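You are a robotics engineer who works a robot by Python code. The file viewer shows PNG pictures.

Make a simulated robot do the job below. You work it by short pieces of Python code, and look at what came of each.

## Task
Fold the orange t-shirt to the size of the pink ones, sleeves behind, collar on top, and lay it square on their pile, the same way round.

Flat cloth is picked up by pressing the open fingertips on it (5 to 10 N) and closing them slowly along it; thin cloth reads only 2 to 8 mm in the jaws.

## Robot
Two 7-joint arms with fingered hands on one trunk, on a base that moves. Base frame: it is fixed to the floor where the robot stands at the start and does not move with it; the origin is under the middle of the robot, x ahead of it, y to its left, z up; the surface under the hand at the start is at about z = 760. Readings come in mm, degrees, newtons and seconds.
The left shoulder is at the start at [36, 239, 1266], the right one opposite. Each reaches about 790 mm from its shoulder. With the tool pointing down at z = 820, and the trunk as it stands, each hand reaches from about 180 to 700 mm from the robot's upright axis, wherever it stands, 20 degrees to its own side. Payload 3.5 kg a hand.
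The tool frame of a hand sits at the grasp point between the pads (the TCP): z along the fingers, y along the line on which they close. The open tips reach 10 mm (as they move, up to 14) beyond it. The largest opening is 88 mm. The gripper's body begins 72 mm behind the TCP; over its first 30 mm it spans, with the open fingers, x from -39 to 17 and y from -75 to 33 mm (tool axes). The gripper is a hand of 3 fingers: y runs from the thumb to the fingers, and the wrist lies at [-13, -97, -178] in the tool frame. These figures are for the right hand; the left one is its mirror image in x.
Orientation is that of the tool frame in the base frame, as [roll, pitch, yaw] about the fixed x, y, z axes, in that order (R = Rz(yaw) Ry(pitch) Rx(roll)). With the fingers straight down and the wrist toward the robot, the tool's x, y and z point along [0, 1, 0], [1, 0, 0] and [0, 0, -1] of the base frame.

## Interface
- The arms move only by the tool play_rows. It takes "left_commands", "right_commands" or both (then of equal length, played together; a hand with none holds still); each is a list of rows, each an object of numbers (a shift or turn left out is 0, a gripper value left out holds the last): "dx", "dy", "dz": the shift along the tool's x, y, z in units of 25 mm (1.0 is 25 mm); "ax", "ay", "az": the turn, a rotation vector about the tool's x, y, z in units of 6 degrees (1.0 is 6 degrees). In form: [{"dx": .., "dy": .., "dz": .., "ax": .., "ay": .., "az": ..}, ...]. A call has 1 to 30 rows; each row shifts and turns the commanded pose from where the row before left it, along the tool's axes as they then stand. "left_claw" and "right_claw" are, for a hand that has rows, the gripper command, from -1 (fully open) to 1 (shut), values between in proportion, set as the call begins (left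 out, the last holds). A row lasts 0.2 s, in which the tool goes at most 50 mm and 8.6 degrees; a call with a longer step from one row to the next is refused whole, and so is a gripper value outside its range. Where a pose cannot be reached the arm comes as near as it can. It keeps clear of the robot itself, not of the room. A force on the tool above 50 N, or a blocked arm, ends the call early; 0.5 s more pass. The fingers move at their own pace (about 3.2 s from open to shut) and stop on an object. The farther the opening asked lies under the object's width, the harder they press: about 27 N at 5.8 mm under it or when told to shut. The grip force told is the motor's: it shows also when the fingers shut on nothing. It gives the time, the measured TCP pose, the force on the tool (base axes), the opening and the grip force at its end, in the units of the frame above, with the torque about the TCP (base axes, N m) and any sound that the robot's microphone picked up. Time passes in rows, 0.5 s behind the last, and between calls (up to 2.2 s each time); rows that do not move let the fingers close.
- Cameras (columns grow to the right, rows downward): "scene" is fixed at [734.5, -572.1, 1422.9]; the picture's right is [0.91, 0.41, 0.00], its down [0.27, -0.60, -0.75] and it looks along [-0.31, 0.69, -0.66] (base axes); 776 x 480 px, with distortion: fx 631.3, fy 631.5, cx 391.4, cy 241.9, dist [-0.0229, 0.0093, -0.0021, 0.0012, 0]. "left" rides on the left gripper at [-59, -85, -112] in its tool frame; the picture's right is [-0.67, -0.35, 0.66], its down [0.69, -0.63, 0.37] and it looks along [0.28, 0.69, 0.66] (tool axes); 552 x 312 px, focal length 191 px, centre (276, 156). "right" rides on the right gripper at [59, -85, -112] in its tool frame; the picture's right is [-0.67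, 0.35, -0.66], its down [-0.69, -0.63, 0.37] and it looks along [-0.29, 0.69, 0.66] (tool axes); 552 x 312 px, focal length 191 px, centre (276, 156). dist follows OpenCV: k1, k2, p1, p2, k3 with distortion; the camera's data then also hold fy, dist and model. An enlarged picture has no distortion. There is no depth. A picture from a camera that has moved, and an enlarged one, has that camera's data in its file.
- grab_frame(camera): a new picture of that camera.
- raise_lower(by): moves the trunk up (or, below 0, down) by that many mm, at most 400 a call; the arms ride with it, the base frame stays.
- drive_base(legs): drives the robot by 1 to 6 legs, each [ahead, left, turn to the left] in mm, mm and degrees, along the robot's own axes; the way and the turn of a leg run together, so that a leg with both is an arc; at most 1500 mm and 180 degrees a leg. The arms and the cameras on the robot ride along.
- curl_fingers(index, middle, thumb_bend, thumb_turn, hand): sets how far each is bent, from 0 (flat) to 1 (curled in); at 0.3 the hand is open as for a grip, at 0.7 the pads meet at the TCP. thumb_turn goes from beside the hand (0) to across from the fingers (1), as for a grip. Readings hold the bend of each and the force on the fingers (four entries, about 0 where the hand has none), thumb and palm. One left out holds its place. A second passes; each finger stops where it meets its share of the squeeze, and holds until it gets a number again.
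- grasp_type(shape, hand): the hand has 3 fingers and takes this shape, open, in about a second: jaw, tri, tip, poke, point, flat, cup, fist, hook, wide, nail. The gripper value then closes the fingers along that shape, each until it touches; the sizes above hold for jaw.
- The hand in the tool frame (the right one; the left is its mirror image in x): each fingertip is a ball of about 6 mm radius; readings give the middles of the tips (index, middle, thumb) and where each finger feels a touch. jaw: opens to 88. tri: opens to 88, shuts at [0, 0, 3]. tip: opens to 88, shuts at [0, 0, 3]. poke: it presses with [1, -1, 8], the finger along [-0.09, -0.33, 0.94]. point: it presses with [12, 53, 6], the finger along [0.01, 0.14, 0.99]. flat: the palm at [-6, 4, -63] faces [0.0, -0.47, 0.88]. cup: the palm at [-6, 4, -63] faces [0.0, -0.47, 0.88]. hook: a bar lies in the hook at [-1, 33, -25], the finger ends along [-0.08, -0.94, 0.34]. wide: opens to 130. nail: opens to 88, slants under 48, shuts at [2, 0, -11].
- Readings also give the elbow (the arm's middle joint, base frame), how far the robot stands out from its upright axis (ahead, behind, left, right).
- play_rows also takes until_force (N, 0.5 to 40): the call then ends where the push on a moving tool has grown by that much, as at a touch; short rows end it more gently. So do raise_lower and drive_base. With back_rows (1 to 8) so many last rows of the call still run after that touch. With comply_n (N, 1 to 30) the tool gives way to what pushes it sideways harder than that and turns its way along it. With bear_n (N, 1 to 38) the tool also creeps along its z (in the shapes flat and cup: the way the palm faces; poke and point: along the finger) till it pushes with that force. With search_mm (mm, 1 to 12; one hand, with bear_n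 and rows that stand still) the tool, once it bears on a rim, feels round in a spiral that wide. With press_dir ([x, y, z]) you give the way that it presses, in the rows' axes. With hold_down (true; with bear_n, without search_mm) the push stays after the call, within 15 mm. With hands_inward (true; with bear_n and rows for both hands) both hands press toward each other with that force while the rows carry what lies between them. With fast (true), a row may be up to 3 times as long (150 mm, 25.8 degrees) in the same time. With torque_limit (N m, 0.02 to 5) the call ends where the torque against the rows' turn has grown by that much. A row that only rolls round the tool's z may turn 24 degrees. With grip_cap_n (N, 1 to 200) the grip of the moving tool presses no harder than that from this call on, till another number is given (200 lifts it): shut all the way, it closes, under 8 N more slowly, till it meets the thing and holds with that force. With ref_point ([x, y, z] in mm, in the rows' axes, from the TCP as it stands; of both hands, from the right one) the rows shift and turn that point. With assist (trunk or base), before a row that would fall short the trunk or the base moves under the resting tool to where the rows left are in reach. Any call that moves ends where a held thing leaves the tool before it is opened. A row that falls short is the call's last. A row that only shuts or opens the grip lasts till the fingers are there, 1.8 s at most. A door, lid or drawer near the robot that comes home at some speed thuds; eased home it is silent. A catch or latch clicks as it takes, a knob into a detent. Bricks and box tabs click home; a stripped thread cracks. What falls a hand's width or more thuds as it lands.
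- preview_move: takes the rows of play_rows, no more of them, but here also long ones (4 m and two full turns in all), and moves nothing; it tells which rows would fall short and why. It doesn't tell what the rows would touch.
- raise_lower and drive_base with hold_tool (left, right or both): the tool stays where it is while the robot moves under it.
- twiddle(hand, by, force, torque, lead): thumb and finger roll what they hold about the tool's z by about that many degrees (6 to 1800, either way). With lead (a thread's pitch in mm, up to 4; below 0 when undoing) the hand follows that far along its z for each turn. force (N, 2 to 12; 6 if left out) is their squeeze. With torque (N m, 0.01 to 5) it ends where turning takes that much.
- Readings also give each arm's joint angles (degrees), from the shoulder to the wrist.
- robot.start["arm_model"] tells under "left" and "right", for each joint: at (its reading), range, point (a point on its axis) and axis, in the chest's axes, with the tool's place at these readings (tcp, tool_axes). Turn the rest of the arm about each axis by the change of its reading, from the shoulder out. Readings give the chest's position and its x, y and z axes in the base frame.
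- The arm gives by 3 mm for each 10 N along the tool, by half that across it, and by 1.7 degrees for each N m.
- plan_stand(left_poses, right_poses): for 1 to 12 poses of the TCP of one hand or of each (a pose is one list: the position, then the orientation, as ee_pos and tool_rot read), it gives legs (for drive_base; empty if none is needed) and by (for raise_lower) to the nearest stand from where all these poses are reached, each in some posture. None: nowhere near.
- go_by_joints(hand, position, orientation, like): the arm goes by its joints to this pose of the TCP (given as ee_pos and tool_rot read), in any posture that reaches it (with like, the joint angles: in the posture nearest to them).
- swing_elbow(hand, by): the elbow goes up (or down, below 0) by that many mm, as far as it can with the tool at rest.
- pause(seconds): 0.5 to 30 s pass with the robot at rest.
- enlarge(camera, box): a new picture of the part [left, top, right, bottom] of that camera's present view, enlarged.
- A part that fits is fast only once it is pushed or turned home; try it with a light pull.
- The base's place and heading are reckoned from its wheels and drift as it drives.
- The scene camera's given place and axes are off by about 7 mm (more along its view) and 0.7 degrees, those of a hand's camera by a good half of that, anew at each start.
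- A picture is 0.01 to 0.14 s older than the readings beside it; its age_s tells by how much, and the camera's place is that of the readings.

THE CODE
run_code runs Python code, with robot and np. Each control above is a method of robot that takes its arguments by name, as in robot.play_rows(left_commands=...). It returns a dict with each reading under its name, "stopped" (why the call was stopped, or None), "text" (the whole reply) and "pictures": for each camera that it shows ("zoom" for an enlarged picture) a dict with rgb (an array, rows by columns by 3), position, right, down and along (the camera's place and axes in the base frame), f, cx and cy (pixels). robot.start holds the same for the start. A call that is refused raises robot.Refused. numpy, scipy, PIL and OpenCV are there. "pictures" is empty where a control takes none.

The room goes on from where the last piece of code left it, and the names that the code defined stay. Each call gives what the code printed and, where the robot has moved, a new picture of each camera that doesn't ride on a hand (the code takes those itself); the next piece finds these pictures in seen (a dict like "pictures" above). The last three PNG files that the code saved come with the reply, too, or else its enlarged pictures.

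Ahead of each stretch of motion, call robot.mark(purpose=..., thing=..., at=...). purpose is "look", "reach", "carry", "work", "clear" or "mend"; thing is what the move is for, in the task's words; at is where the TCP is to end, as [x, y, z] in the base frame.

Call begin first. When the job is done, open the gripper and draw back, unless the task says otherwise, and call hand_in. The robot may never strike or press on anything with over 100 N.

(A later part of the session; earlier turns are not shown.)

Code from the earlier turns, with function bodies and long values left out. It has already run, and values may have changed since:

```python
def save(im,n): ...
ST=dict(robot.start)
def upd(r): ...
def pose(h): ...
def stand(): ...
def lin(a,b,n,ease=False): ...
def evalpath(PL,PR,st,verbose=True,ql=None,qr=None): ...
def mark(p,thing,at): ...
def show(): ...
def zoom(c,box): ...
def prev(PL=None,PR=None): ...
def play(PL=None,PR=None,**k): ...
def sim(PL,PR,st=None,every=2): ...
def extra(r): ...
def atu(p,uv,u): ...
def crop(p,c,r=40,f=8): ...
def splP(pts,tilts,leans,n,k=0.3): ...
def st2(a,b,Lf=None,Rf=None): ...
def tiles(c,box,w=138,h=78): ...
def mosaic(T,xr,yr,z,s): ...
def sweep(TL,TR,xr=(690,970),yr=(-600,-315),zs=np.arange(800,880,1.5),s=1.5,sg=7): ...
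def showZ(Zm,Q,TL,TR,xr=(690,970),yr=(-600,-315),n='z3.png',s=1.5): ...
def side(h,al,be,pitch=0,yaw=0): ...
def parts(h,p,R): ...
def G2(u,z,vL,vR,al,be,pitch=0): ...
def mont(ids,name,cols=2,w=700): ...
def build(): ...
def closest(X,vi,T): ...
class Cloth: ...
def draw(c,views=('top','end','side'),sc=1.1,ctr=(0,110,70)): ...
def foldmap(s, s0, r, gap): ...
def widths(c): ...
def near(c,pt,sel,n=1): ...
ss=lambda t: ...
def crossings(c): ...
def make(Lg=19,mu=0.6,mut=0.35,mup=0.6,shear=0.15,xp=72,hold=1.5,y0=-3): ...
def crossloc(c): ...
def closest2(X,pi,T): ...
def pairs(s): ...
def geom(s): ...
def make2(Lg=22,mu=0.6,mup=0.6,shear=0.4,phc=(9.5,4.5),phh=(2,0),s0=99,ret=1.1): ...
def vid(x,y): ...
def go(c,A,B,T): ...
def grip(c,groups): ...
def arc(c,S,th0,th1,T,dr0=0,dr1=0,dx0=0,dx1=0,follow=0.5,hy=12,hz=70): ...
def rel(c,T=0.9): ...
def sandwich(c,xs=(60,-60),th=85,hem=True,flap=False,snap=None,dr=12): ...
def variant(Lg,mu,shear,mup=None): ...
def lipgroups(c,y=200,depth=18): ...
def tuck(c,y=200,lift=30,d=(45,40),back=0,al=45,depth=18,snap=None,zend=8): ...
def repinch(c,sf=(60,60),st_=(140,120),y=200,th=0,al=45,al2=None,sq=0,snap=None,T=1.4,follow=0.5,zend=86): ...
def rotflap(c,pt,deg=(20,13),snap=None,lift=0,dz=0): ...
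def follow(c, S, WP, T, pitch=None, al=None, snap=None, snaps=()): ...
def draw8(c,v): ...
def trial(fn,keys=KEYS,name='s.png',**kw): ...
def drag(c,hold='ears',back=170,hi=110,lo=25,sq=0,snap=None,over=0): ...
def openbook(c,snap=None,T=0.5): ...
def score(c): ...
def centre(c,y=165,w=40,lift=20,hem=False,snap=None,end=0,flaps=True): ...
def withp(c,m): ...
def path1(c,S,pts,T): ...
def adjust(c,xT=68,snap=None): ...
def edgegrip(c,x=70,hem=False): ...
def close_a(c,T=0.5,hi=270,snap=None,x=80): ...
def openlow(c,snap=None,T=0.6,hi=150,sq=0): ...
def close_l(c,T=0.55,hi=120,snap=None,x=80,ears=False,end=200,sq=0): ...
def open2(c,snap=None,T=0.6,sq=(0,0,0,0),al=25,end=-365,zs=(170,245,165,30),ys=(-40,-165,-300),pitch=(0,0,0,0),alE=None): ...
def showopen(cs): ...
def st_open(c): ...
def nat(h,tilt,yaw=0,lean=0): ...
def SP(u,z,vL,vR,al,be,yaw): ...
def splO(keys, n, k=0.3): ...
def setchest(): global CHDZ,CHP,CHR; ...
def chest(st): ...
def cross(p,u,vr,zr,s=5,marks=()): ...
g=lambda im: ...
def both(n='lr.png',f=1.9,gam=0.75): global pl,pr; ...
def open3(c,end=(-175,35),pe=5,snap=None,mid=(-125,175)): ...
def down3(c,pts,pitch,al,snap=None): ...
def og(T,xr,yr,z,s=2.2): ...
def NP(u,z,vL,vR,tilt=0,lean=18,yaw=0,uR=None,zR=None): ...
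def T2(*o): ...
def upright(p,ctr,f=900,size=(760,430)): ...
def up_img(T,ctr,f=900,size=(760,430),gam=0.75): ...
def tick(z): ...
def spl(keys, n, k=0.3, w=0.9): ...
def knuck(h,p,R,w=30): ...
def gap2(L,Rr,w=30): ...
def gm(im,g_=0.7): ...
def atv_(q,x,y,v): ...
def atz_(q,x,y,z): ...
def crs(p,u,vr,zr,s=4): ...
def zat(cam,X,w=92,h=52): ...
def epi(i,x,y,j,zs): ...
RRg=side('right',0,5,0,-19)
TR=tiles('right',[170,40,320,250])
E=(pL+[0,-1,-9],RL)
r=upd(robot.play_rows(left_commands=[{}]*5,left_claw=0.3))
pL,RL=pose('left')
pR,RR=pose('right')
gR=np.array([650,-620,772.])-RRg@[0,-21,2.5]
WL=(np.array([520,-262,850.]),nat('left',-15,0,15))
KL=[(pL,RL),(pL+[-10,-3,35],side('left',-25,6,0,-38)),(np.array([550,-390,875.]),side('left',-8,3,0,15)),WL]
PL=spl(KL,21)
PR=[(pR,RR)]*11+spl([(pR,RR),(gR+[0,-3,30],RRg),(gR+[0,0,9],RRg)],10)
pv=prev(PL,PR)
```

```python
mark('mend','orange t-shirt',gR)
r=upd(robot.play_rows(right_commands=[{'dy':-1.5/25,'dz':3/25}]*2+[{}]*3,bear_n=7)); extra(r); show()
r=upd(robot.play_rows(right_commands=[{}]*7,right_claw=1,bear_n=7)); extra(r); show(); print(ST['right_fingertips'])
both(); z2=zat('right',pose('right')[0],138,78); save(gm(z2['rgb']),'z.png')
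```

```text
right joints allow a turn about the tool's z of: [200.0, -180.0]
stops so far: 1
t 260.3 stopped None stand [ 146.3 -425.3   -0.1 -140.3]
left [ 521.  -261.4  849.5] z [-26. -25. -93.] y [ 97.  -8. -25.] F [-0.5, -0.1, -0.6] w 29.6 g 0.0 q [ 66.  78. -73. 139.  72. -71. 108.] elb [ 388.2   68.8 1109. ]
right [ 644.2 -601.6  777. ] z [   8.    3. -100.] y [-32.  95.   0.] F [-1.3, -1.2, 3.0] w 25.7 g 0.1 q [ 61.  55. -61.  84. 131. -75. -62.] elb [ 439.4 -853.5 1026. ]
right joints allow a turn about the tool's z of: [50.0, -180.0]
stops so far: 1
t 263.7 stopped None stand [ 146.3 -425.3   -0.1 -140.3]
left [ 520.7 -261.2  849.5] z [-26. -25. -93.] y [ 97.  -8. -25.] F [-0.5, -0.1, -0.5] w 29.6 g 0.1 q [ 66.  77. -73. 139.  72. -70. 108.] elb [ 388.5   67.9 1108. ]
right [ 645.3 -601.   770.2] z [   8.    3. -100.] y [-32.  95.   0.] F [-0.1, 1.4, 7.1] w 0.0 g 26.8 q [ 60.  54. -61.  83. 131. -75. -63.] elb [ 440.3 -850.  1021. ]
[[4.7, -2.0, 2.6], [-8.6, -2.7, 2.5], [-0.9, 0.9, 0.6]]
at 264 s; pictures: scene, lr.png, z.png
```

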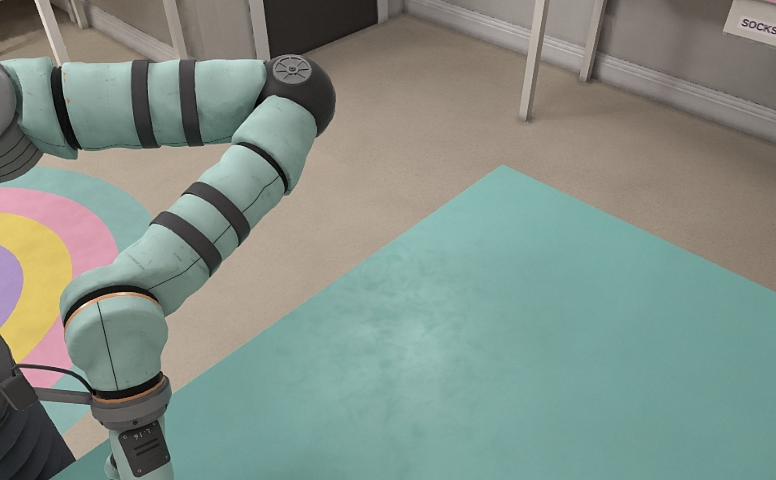

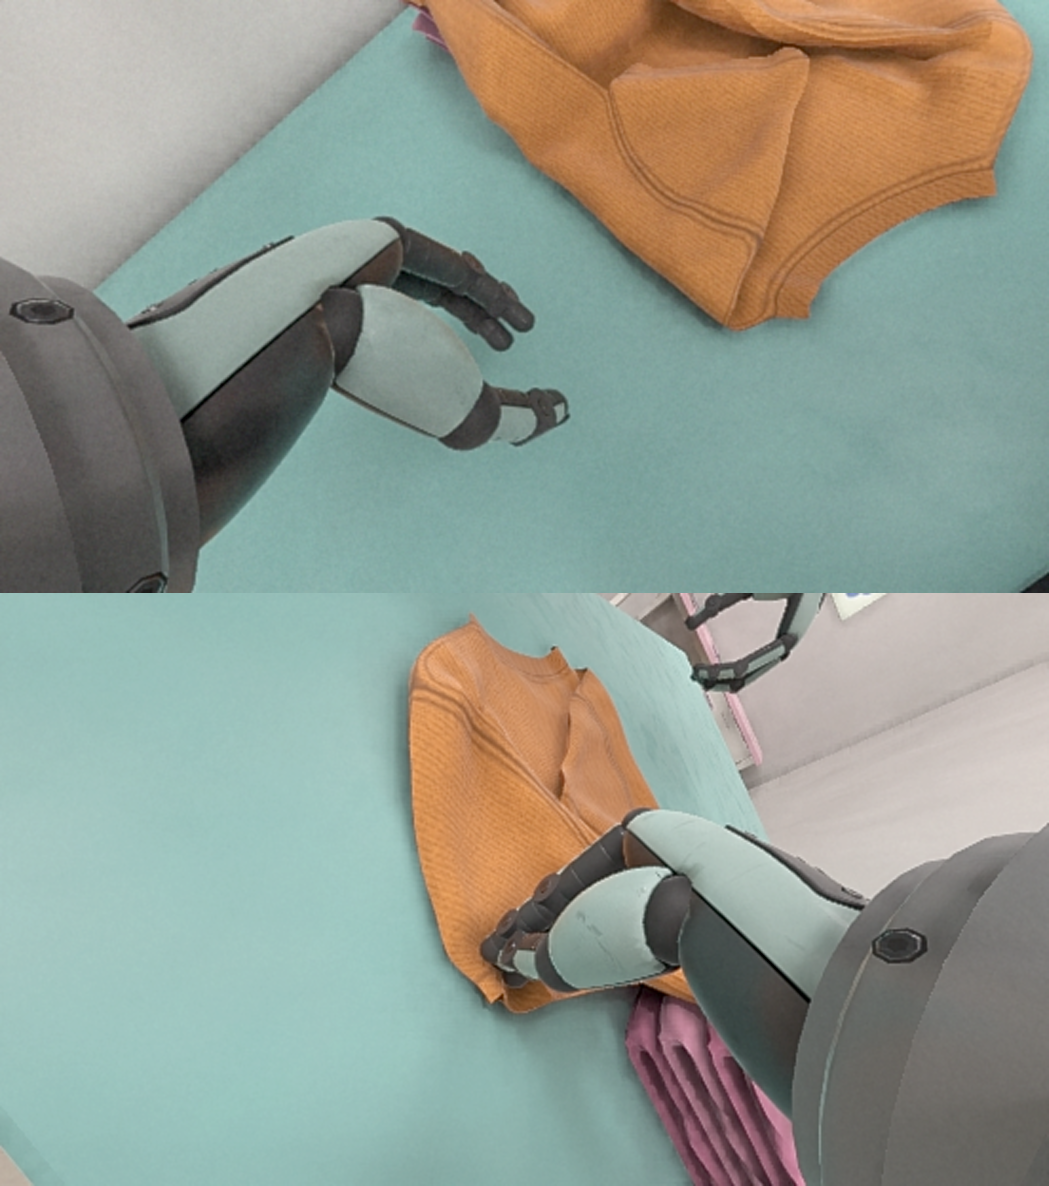

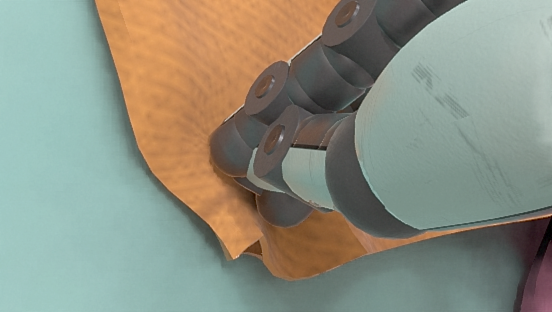

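```python
pR,RR=pose('right')
KR=[(pR,RR),(np.array([641,-597,805.]),side('right',0,5,0,-19)),(np.array([622,-548,856.]),side('right',-8,5,0,-16)),(np.array([600,-472,866.]),side('right',-18,5,0,-11)),(np.array([591,-418,842.]),side('right',-26,5,0,-7)),(np.array([589,-396,812.]),side('right',-30,5,0,-5))]
PR=spl(KR,16); pv=prev(None,PR); print([x[0].round(0).tolist() for x in PR]); sim([pose('left')]*16,PR,every=4)
if 'every row' in pv['text']:
    mark('mend','orange t-shirt',PR[-1][0]); play(None,PR[:5]); show(); both()
```

```text
{'right_commands': (np.float64(21.2), np.float64(2.8))}
every row is in reach
[[644.0, -600.0, 786.0], [642.0, -598.0, 802.0], [638.0, -593.0, 817.0], [634.0, -582.0, 832.0], [628.0, -567.0, 846.0], [623.0, -550.0, 855.0], [617.0, -533.0, 859.0], [611.0, -514.0, 863.0], [605.0, -494.0, 865.0], [601.0, -475.0, 866.0], [597.0, -457.0, 863.0], [594.0, -439.0, 856.0], [592.0, -424.0, 847.0], [590.0, -412.0, 837.0], [589.0, -403.0, 825.0], [589.0, -396.0, 812.0]]
L [ 66  77 -73 139  71 -71 109] 0.0 elb [ 392   69 1107] | R [ 67  59 -63  95 128 -75 -49] 0.0 elb [ 450 -859 1059] gap 278
L [ 66  77 -73 139  71 -71 109] 0.0 elb [ 392   69 1107] | R [ 78  53 -69 105 114 -75 -21] 0.0 elb [ 485 -820 1084] gap 196
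L [ 66  77 -73 139  71 -71 109] 0.0 elb [ 392   69 1107] | R [ 87  38 -78 101 106 -81   3] 0.0 elb [ 524 -736 1096] gap 108
L [ 66  77 -73 139  71 -71 109] 0.0 elb [ 392   69 1107] | R [ 89  24 -84  90 102 -83  12] 0.0 elb [ 532 -666 1079] gap 63
right joints allow a turn about the tool's z of: [140.0, -210.0]
stops so far: 1
t 265.9 stopped None stand [ 146.3 -425.3   -0.1 -140.3]
left [ 521.1 -261.4  849.5] z [-26. -25. -93.] y [ 97.  -8. -25.] F [-0.1, 0.0, -0.4] w 29.6 g 0.0 q [ 66.  78. -73. 139.  72. -71. 108.] elb [ 388.2   68.8 1109. ]
right [ 629.6 -566.3  843.6] z [ 11.  -7. -99.] y [-29.  95. -10.] F [-0.5, -0.1, 2.4] w 0.0 g 3.0 q [ 70.  58. -64.  98. 125. -75. -42.] elb [ 454.3 -853.6 1068. ]
at 266 s; pictures: scene, lr.png
```

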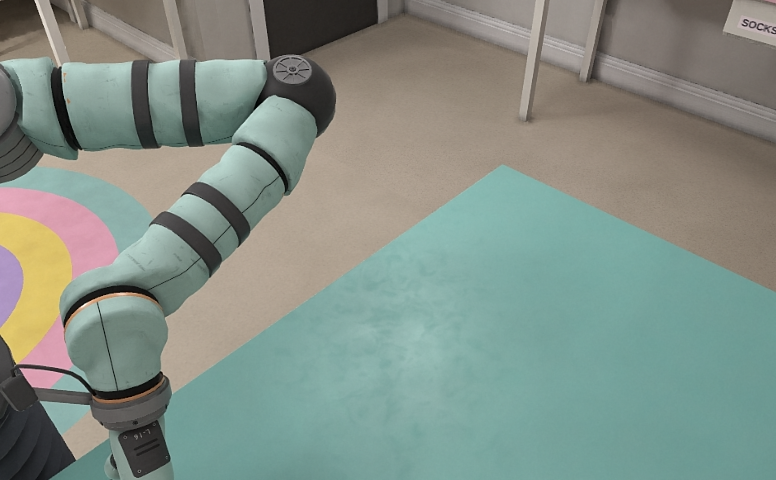

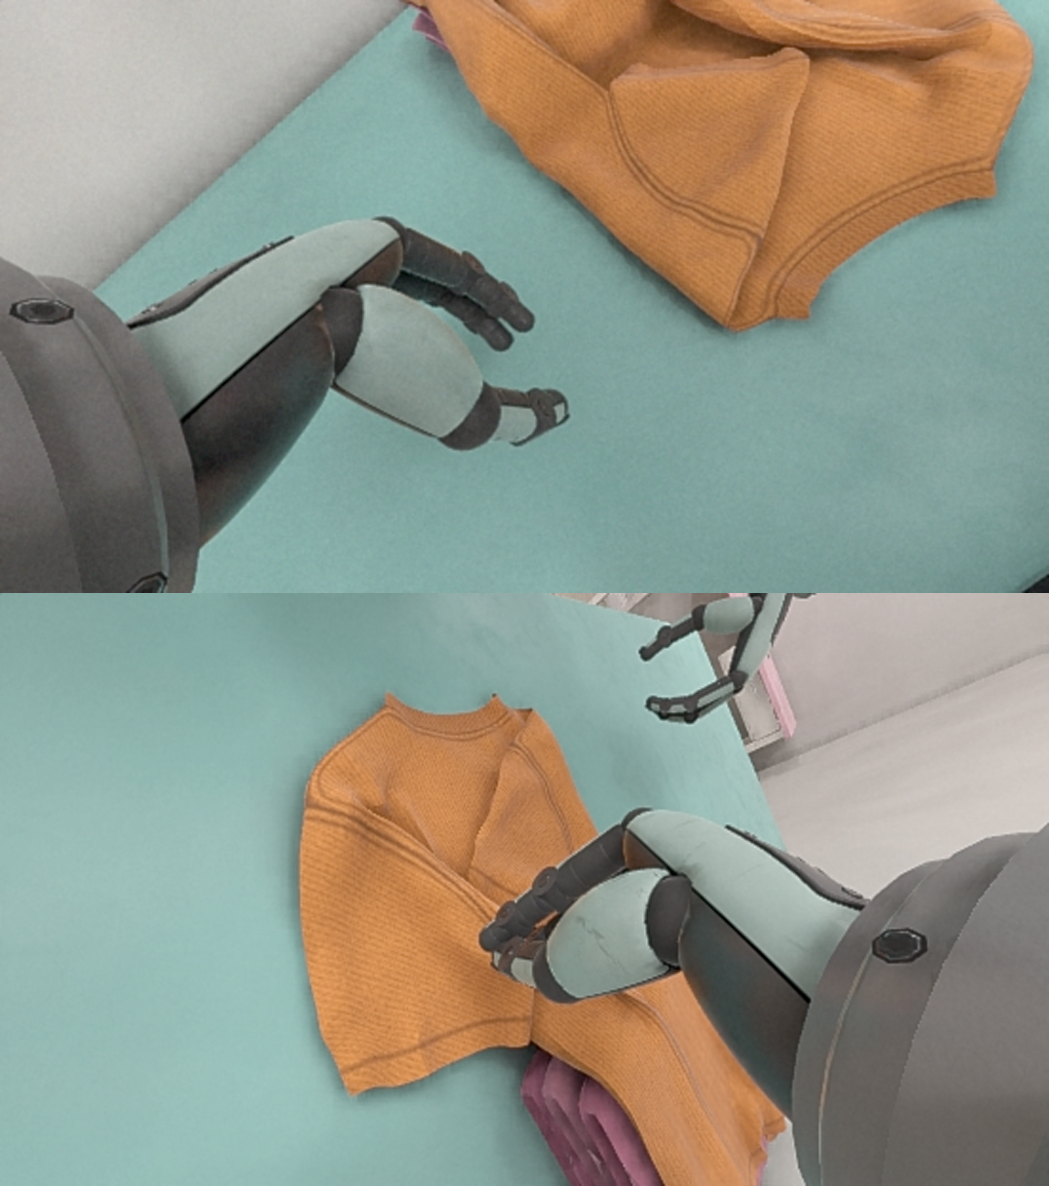

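```python
print(ST['right_fingertips'],ST['right_bend'])
TR=tiles('right',[130,60,320,290]); print(TR[0]['position'])
save(og(TR,(520,720),(-680,-500),767,4),'o.png')
qa=up_img(TR,np.array([640,-595,768.]),1300,(800,500)); save(tick(qa),'u.png')
```

```text
[[6.8, 2.8, 3.7], [-10.4, 1.0, 2.9], [-0.5, -2.2, -0.6]] [0.7, 0.71, 0.73, 1.0]
[ 590.9 -656.   960.3]
at 266 s; pictures: o.png, u.png
```

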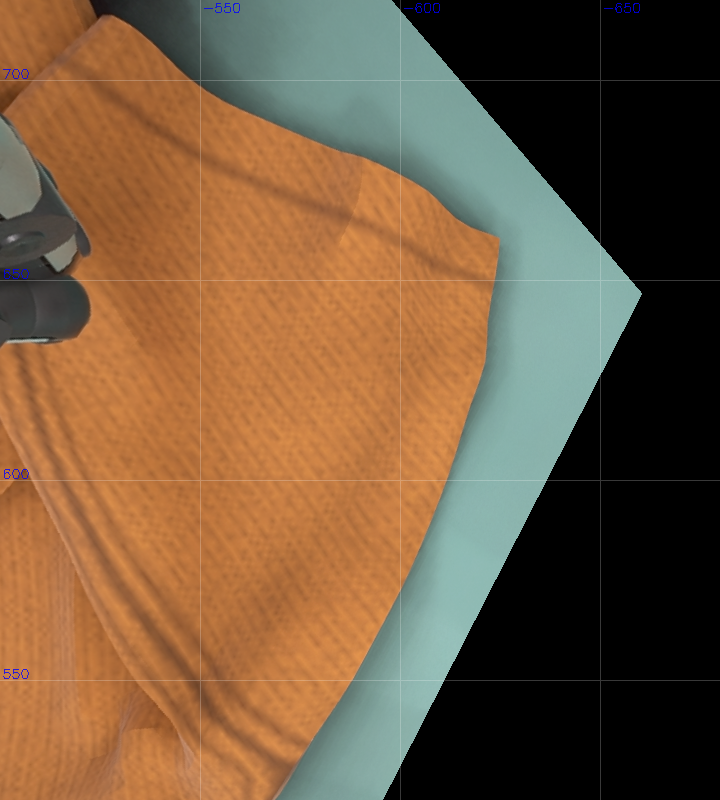

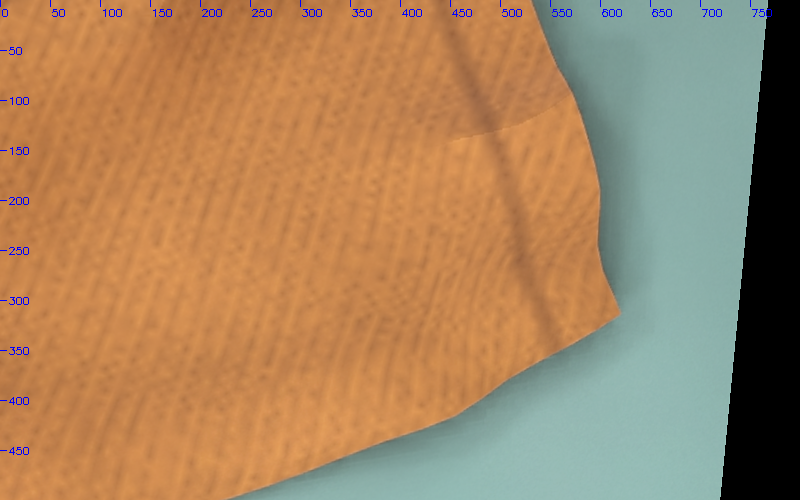

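```python
import linecache
ks=[k for k in linecache.cache if k.startswith('<')]
print(len(ks),ks[:3],ks[-3:])
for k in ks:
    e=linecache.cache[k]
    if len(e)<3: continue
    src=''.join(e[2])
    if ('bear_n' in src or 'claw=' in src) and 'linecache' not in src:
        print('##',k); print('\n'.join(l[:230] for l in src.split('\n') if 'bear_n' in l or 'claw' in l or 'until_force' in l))
```

```text
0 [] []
at 266 s; pictures: none, as the robot has not moved
```

```python
pR,RR=pose('right')
RRg=side('right',0,4,0,-30); gR=np.array([654,-618,769.])-RRg@[0,-28,2.5]; print(gR)
PR=spl([(pR,RR),(gR+[0,0,35],RRg),(gR+[0,0,5],RRg)],10); pv=prev(None,PR)
if 'every row' in pv['text']:
    mark('mend','orange t-shirt',gR); play(None,PR,right_claw=0); show()
    r=upd(robot.play_rows(right_commands=[{}]*7,bear_n=9)); extra(r); show(); print(ST['right_fingertips'],ST['right_finger forces'])
    z2=zat('right',pose('right')[0],180,102); save(gm(z2['rgb']),'z.png')
```

```text
[ 639.8 -593.8  771.5]
{'right_commands': (np.float64(9.9), np.float64(2.3))}
every row is in reach
right joints allow a turn about the tool's z of: [60.0, -170.0]
stops so far: 1
t 268.3 stopped None stand [ 146.3 -425.3   -0.1 -140.3]
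left [ 521.1 -261.4  849.5] z [-26. -25. -93.] y [ 97.  -8. -25.] F [-0.1, 0.0, -0.5] w 29.6 g 0.1 q [ 66.  78. -73. 139.  72. -71. 108.] elb [ 388.2   68.8 1109. ]
right [ 639.1 -594.3  776.4] z [   6.    3. -100.] y [-50.  87.  -0.] F [1.4, -1.8, 2.8] w 45.2 g 0.1 q [ 63.  51. -62.  80. 135. -86. -67.] elb [ 453.1 -834.9 1022. ]
right joints allow a turn about the tool's z of: [210.0, -170.0]
stops so far: 1
t 270.2 stopped None stand [ 146.3 -425.3   -0.1 -140.2]
left [ 520.8 -261.1  849.5] z [-26. -25. -93.] y [ 97.  -8. -25.] F [-0.2, 0.1, -0.4] w 29.6 g 0.1 q [ 66.  77. -73. 139.  72. -70. 108.] elb [ 388.5   67.9 1108. ]
right [ 639.1 -593.3  770.8] z [   6.    4. -100.] y [-50.  87.   0.] F [0.6, -3.7, 8.0] w 43.7 g 0.0 q [ 62.  51. -62.  79. 135. -85. -68.] elb [ 453.3 -832.6 1018. ]
[[4.4, 27.5, 3.0], [-9.3, 26.8, 2.7], [0.1, -28.1, 1.9]] [0.0, 0.0, 0.0, 0.1, 0.0, 0.0]
at 270 s; pictures: scene, z.png
```

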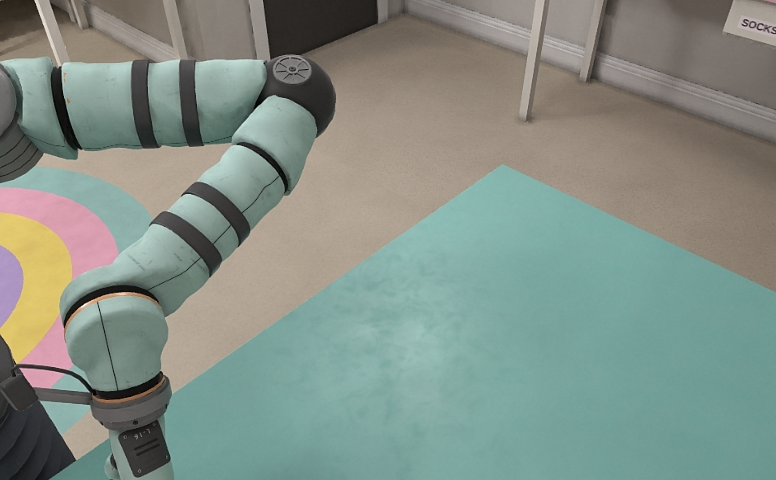

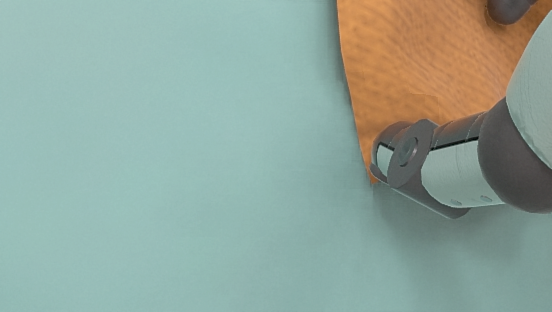

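```python
r=upd(robot.play_rows(right_commands=[{'dy':-0.8/25}]*8+[{}]*3,right_claw=1,bear_n=10)); extra(r); show(); print(ST['right_fingertips'])
both(); z2=zoom('right',[190,120,330,250]); save(gm(z2['rgb']),'z.png')
```

```text
right joints allow a turn about the tool's z of: [210.0, -170.0]
stops so far: 1
t 275.1 stopped None stand [ 146.3 -425.3   -0.1 -140.2]
left [ 520.4 -260.6  849.7] z [-26. -25. -93.] y [ 97.  -8. -25.] F [-0.4, 0.2, -0.5] w 29.6 g 0.1 q [ 66.  78. -73. 139.  72. -70. 108.] elb [ 388.5   67.9 1109. ]
right [ 642.7 -598.1  771.8] z [   6.    3. -100.] y [-50.  87.  -0.] F [0.9, 2.3, 8.9] w 0.0 g 26.7 q [ 62.  51. -61.  78. 136. -86. -68.] elb [ 453.3 -832.6 1018. ]
[[5.6, 5.2, 4.0], [-9.2, 0.9, 4.2], [0.7, -6.3, 3.1]]
at 275 s; pictures: scene, lr.png, z.png
```

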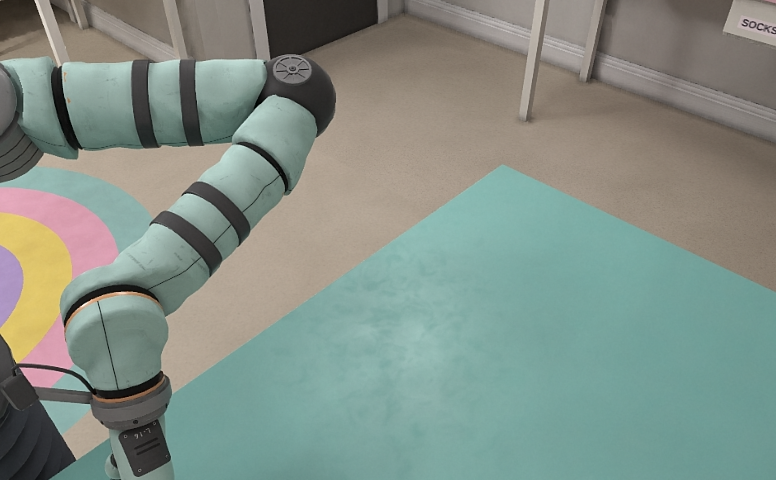

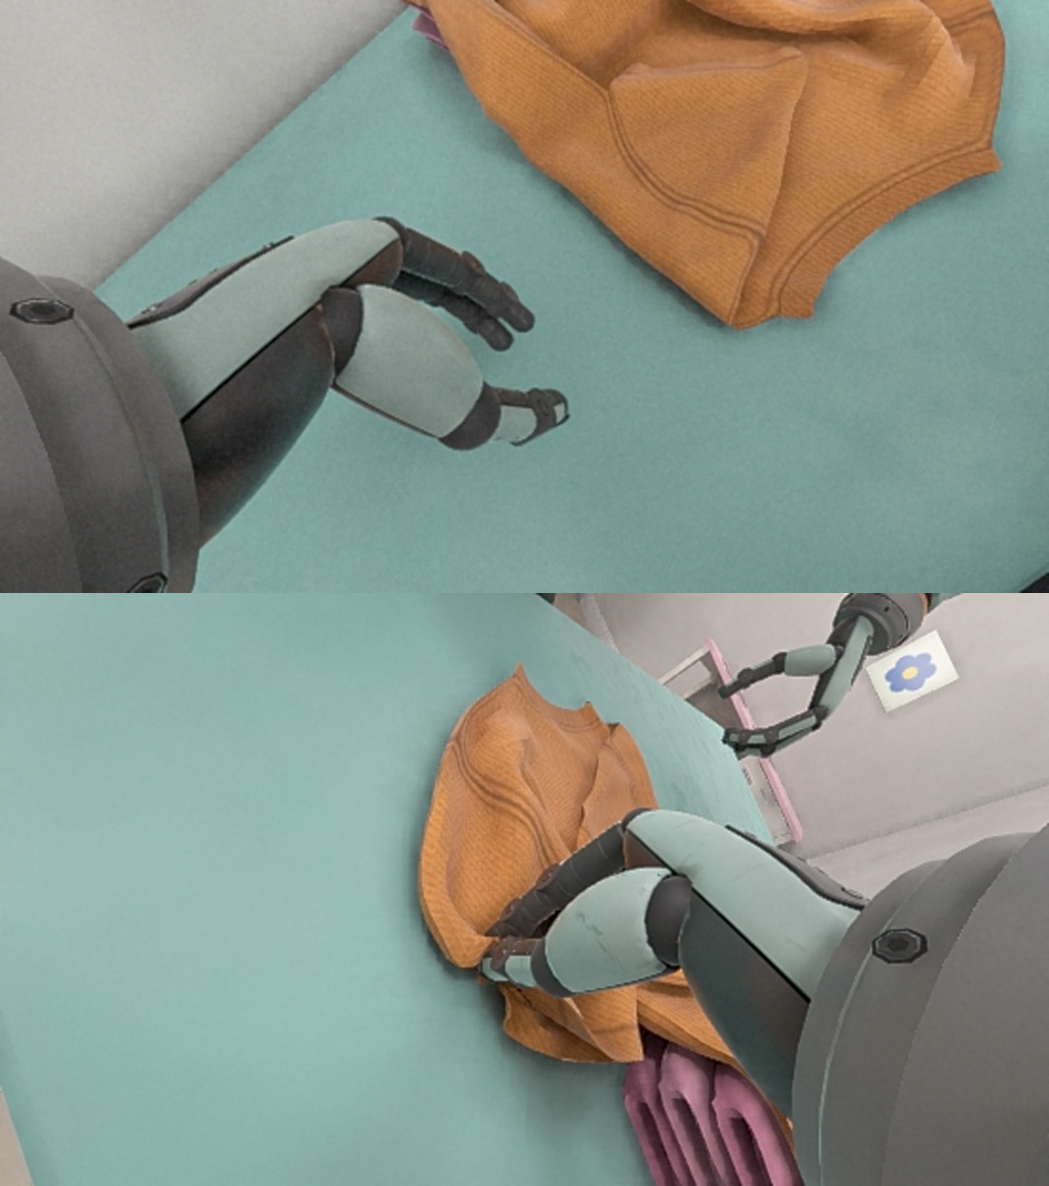

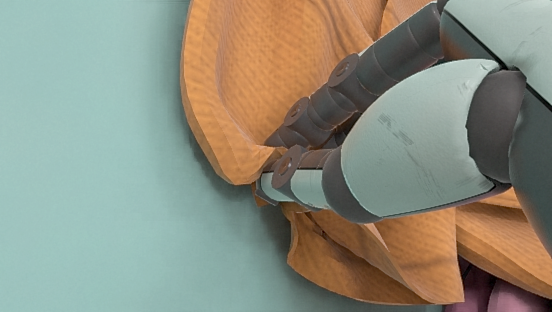

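```python
pR,RR=pose('right')
KR=[(pR,RR),(np.array([639,-592,805.]),side('right',0,4,0,-30)),(np.array([622,-548,852.]),side('right',-8,5,0,-26)),(np.array([600,-475,860.]),side('right',-18,5,0,-21)),(np.array([592,-428,840.]),side('right',-26,5,0,-17)),(np.array([590,-408,812.]),side('right',-30,5,0,-15))]
PR=spl(KR,16); pv=prev(None,PR); print([x[0].round(0).tolist() for x in PR])
if 'every row' in pv['text']:
    mark('mend','orange t-shirt',PR[-1][0]); play(None,PR[:5]); show(); both()
```

```text
{'right_commands': (np.float64(19.7), np.float64(2.9))}
every row is in reach
[[641.0, -597.0, 786.0], [640.0, -593.0, 801.0], [637.0, -588.0, 815.0], [633.0, -578.0, 830.0], [628.0, -565.0, 843.0], [623.0, -550.0, 851.0], [617.0, -535.0, 855.0], [611.0, -517.0, 857.0], [606.0, -498.0, 859.0], [601.0, -480.0, 860.0], [598.0, -463.0, 858.0], [595.0, -447.0, 852.0], [593.0, -434.0, 844.0], [591.0, -423.0, 835.0], [590.0, -414.0, 824.0], [590.0, -408.0, 812.0]]
right joints allow a turn about the tool's z of: [150.0, -190.0]
stops so far: 1
t 276.5 stopped None stand [ 146.3 -425.3   -0.1 -140.3]
left [ 520.9 -261.   849.6] z [-26. -25. -93.] y [ 97.  -8. -25.] F [0.0, 0.2, -0.4] w 29.6 g 0.0 q [ 66.  78. -73. 139.  72. -71. 108.] elb [ 388.2   68.8 1109. ]
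right [ 627.9 -565.6  838.9] z [ 11.  -5. -99.] y [-46.  88. -10.] F [-0.5, -1.1, 0.6] w 0.0 g 26.8 q [ 69.  55. -63.  94. 130. -83. -50.] elb [ 461.7 -841.4 1059. ]
at 277 s; pictures: scene, lr.png
```

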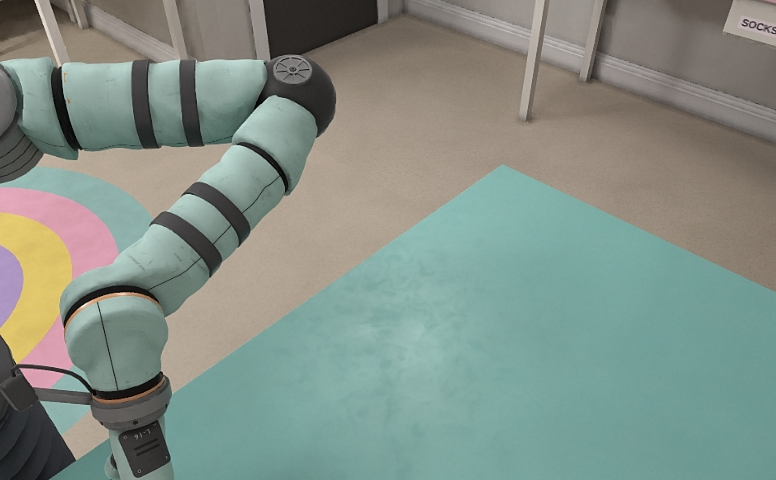

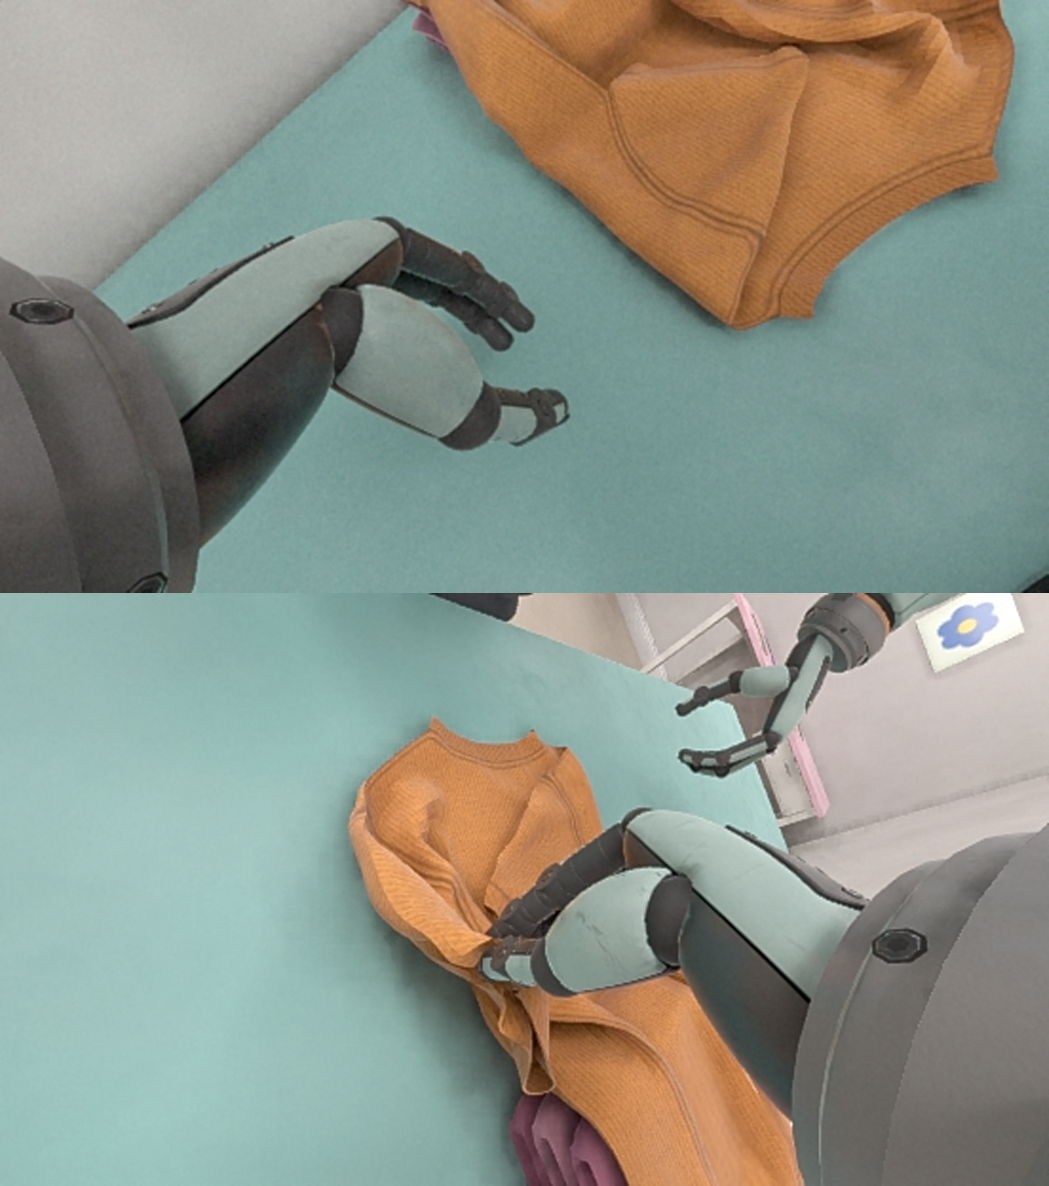

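```python
play(None,PR[5:]); show(); both()
TR=tiles('right',[0,0,380,312]); print(TR[0]['position'])
save(og(TR,(440,760),(-620,-280),774,2.2),'o.png')
```

```text
right joints allow a turn about the tool's z of: [120.0, -90.0]
stops so far: 1
t 279.7 stopped None stand [ 146.3 -425.3   -0.1 -140.3]
left [ 521.  -260.8  849.4] z [-26. -25. -93.] y [ 97.  -8. -25.] F [0.0, 0.0, -0.3] w 29.6 g 0.0 q [ 66.  78. -73. 139.  72. -71. 108.] elb [ 388.5   67.9 1109. ]
right [ 590.8 -407.6  811.7] z [ 21. -46. -86.] y [-22.  84. -50.] F [2.4, 1.1, 1.4] w 0.0 g 26.9 q [ 88.  26. -82.  92. 103. -84.   2.] elb [ 527.  -680.6 1076. ]
[ 534.3 -444.3  947.9]
at 280 s; pictures: scene, lr.png, o.png
```

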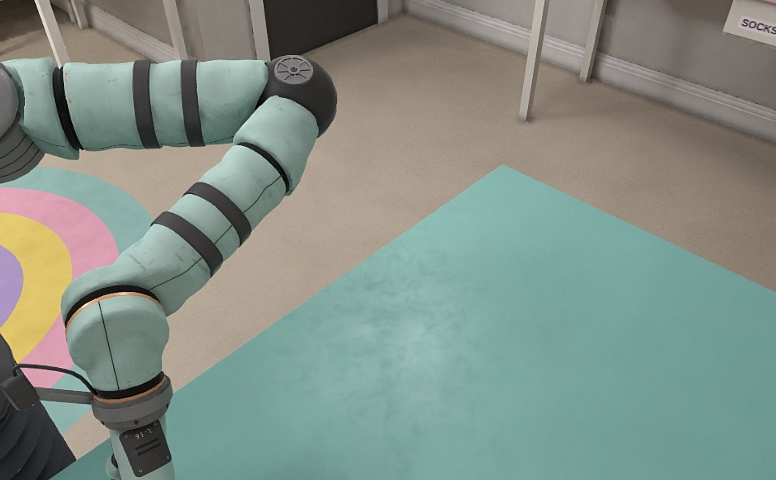

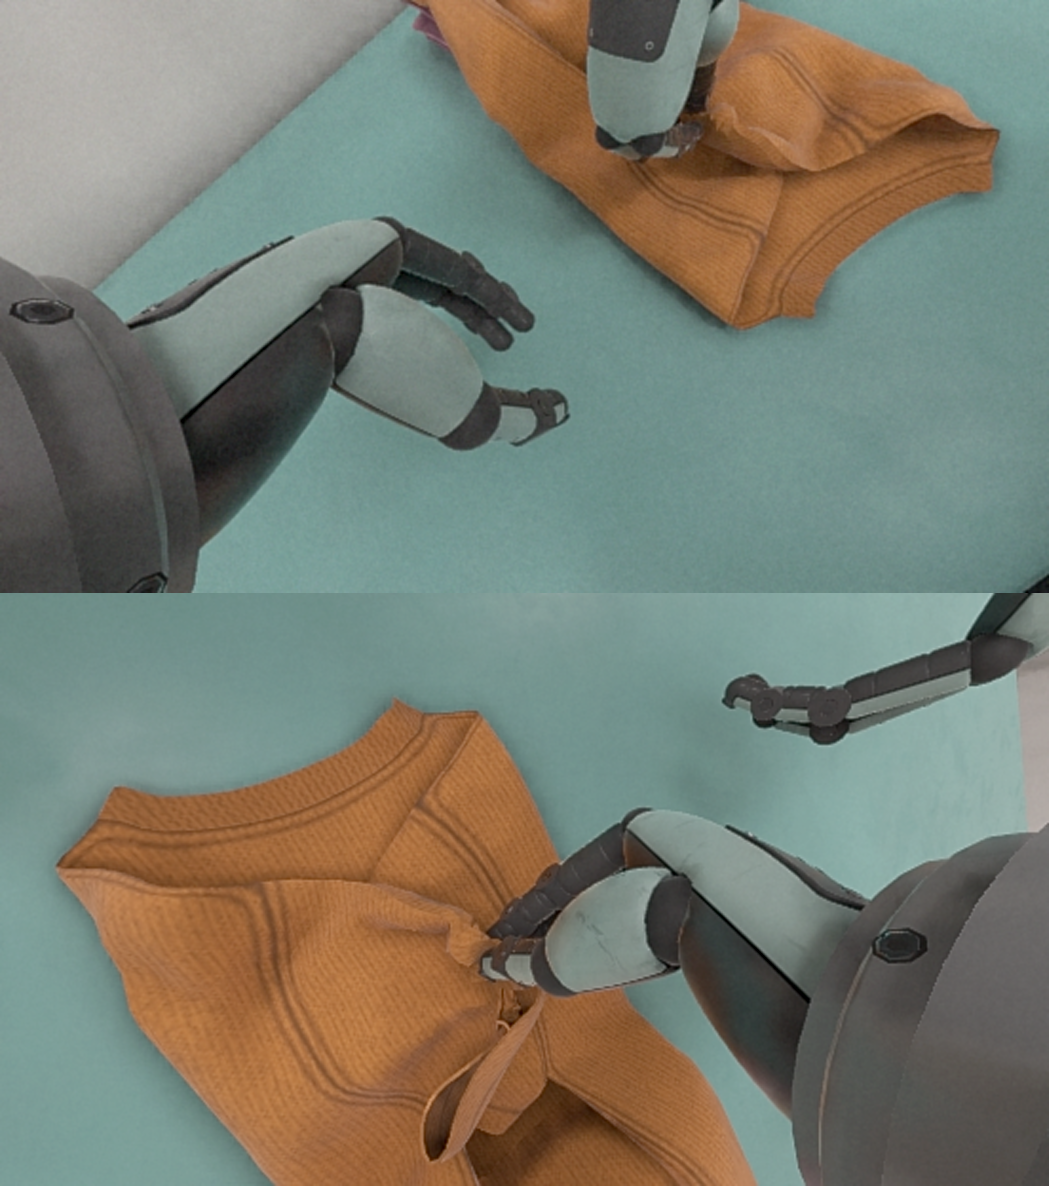

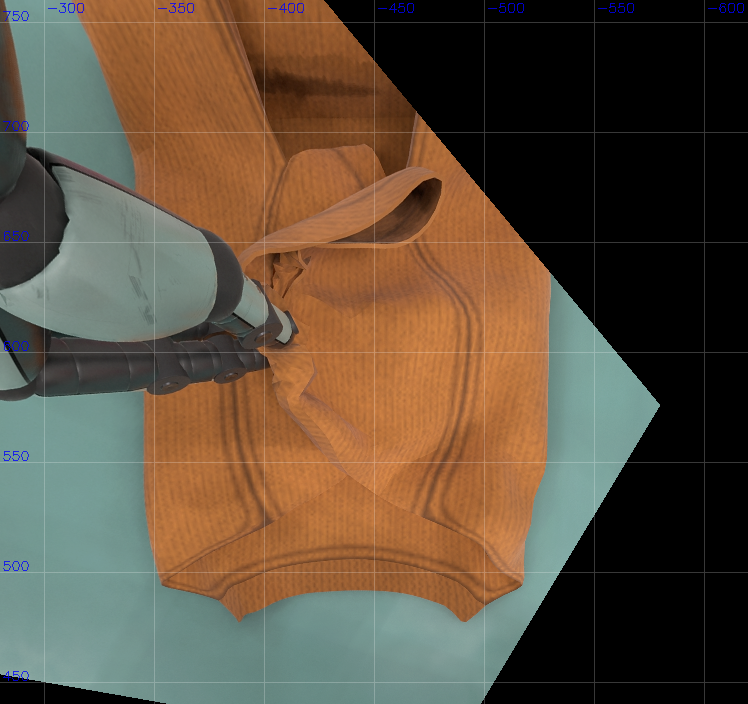

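```python
pR,RR=pose('right')
E=(np.array([591,-410,796.]),RR); mark('mend','orange t-shirt',E[0])
play(None,lin((pR,RR),E,3))
r=upd(robot.play_rows(right_commands=[{}]*5,right_claw=0.3)); extra(r); show(); both()
```

```text
right joints allow a turn about the tool's z of: [110.0, -90.0]
stops so far: 1
right joints allow a turn about the tool's z of: [110.0, -90.0]
stops so far: 1
t 283.4 stopped None stand [ 146.3 -425.3   -0.1 -140.3]
left [ 521.1 -260.6  849.3] z [-26. -25. -93.] y [ 97.  -8. -25.] F [0.0, 0.1, -0.3] w 29.6 g 0.0 q [ 66.  78. -73. 139.  72. -71. 108.] elb [ 388.5   67.9 1109. ]
right [ 591.2 -411.2  796.5] z [ 21. -46. -86.] y [-22.  84. -50.] F [-1.7, 0.3, 0.5] w 31.6 g 0.1 q [ 86.  26. -83.  92. 101. -83.   1.] elb [ 524.5 -682.5 1066. ]
at 283 s; pictures: scene, lr.png
```

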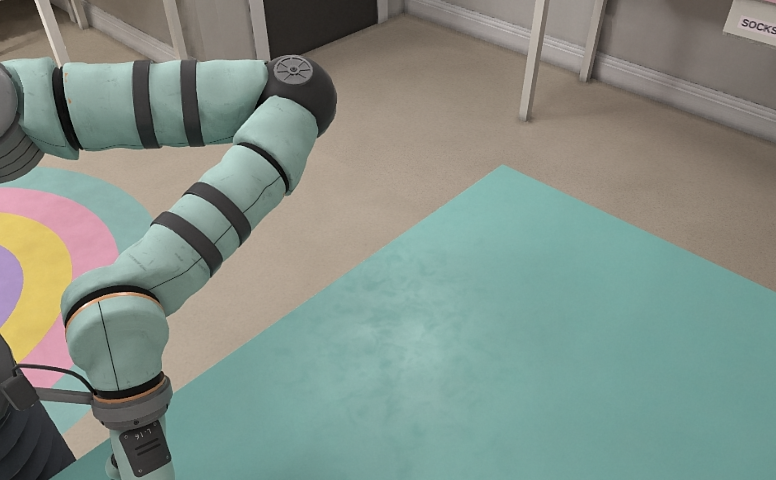

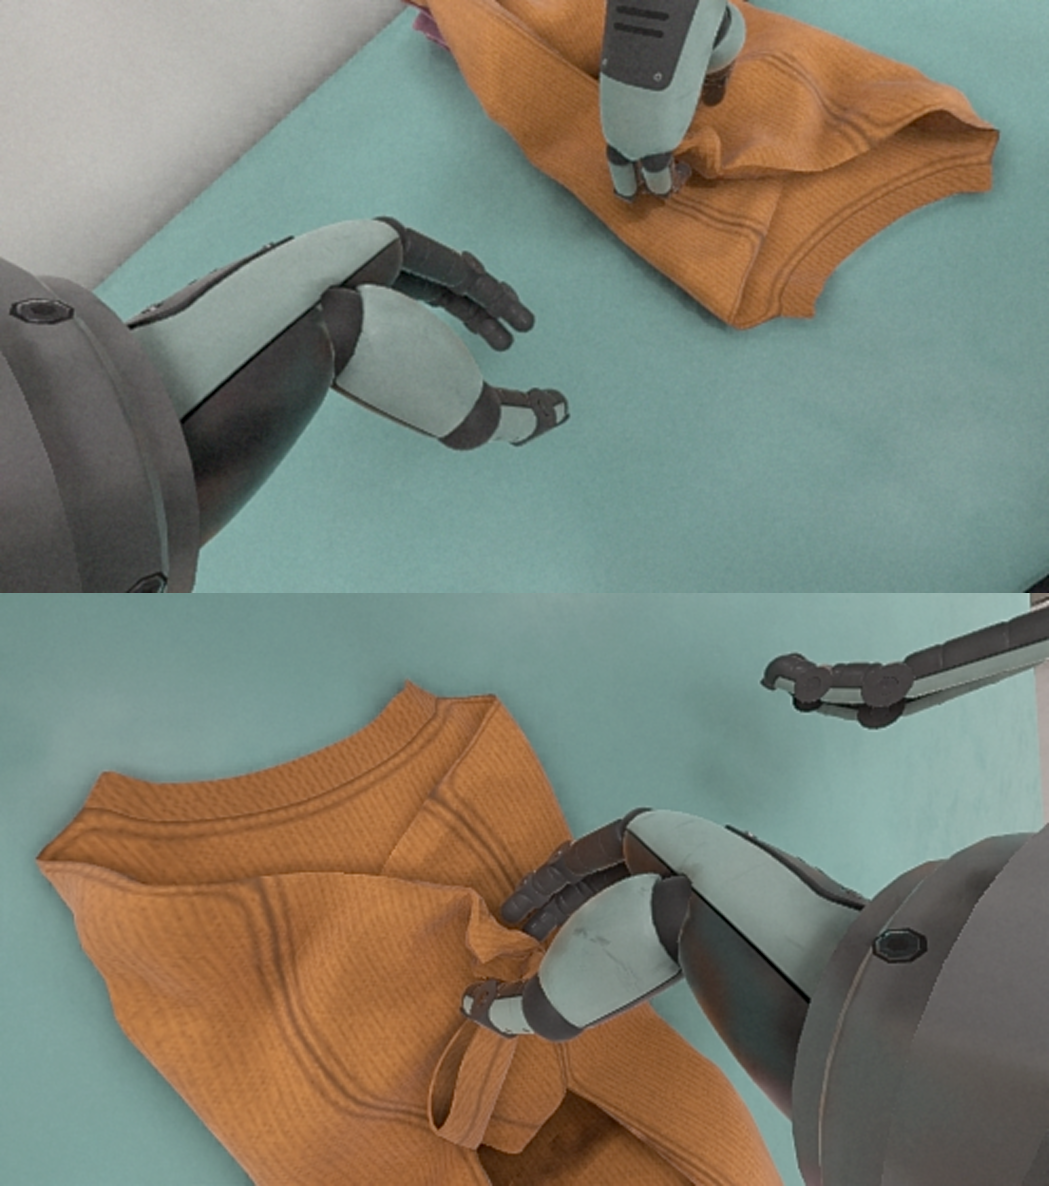

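```python
TR=tiles('right',[100,100,380,312]); TL=tiles('left',[270,0,530,180])
qa=up_img(TL,np.array([600,-430,790.]),1300,(760,480)); qb=up_img(TR,np.array([610,-440,790.]),800,(760,480))
ZF=[qa,qb]; save(np.vstack([tick(qa),tick(qb)]),'u.png'); print(qa['position'],qb['position'])
save(np.hstack([og(TL,(500,720),(-560,-330),790,3),og(TR,(500,720),(-560,-330),790,3)]),'o.png')
```

```text
[ 466.5 -287.8  989. ] [ 534.7 -447.4  932.8]
at 283 s; pictures: u.png, o.png
```

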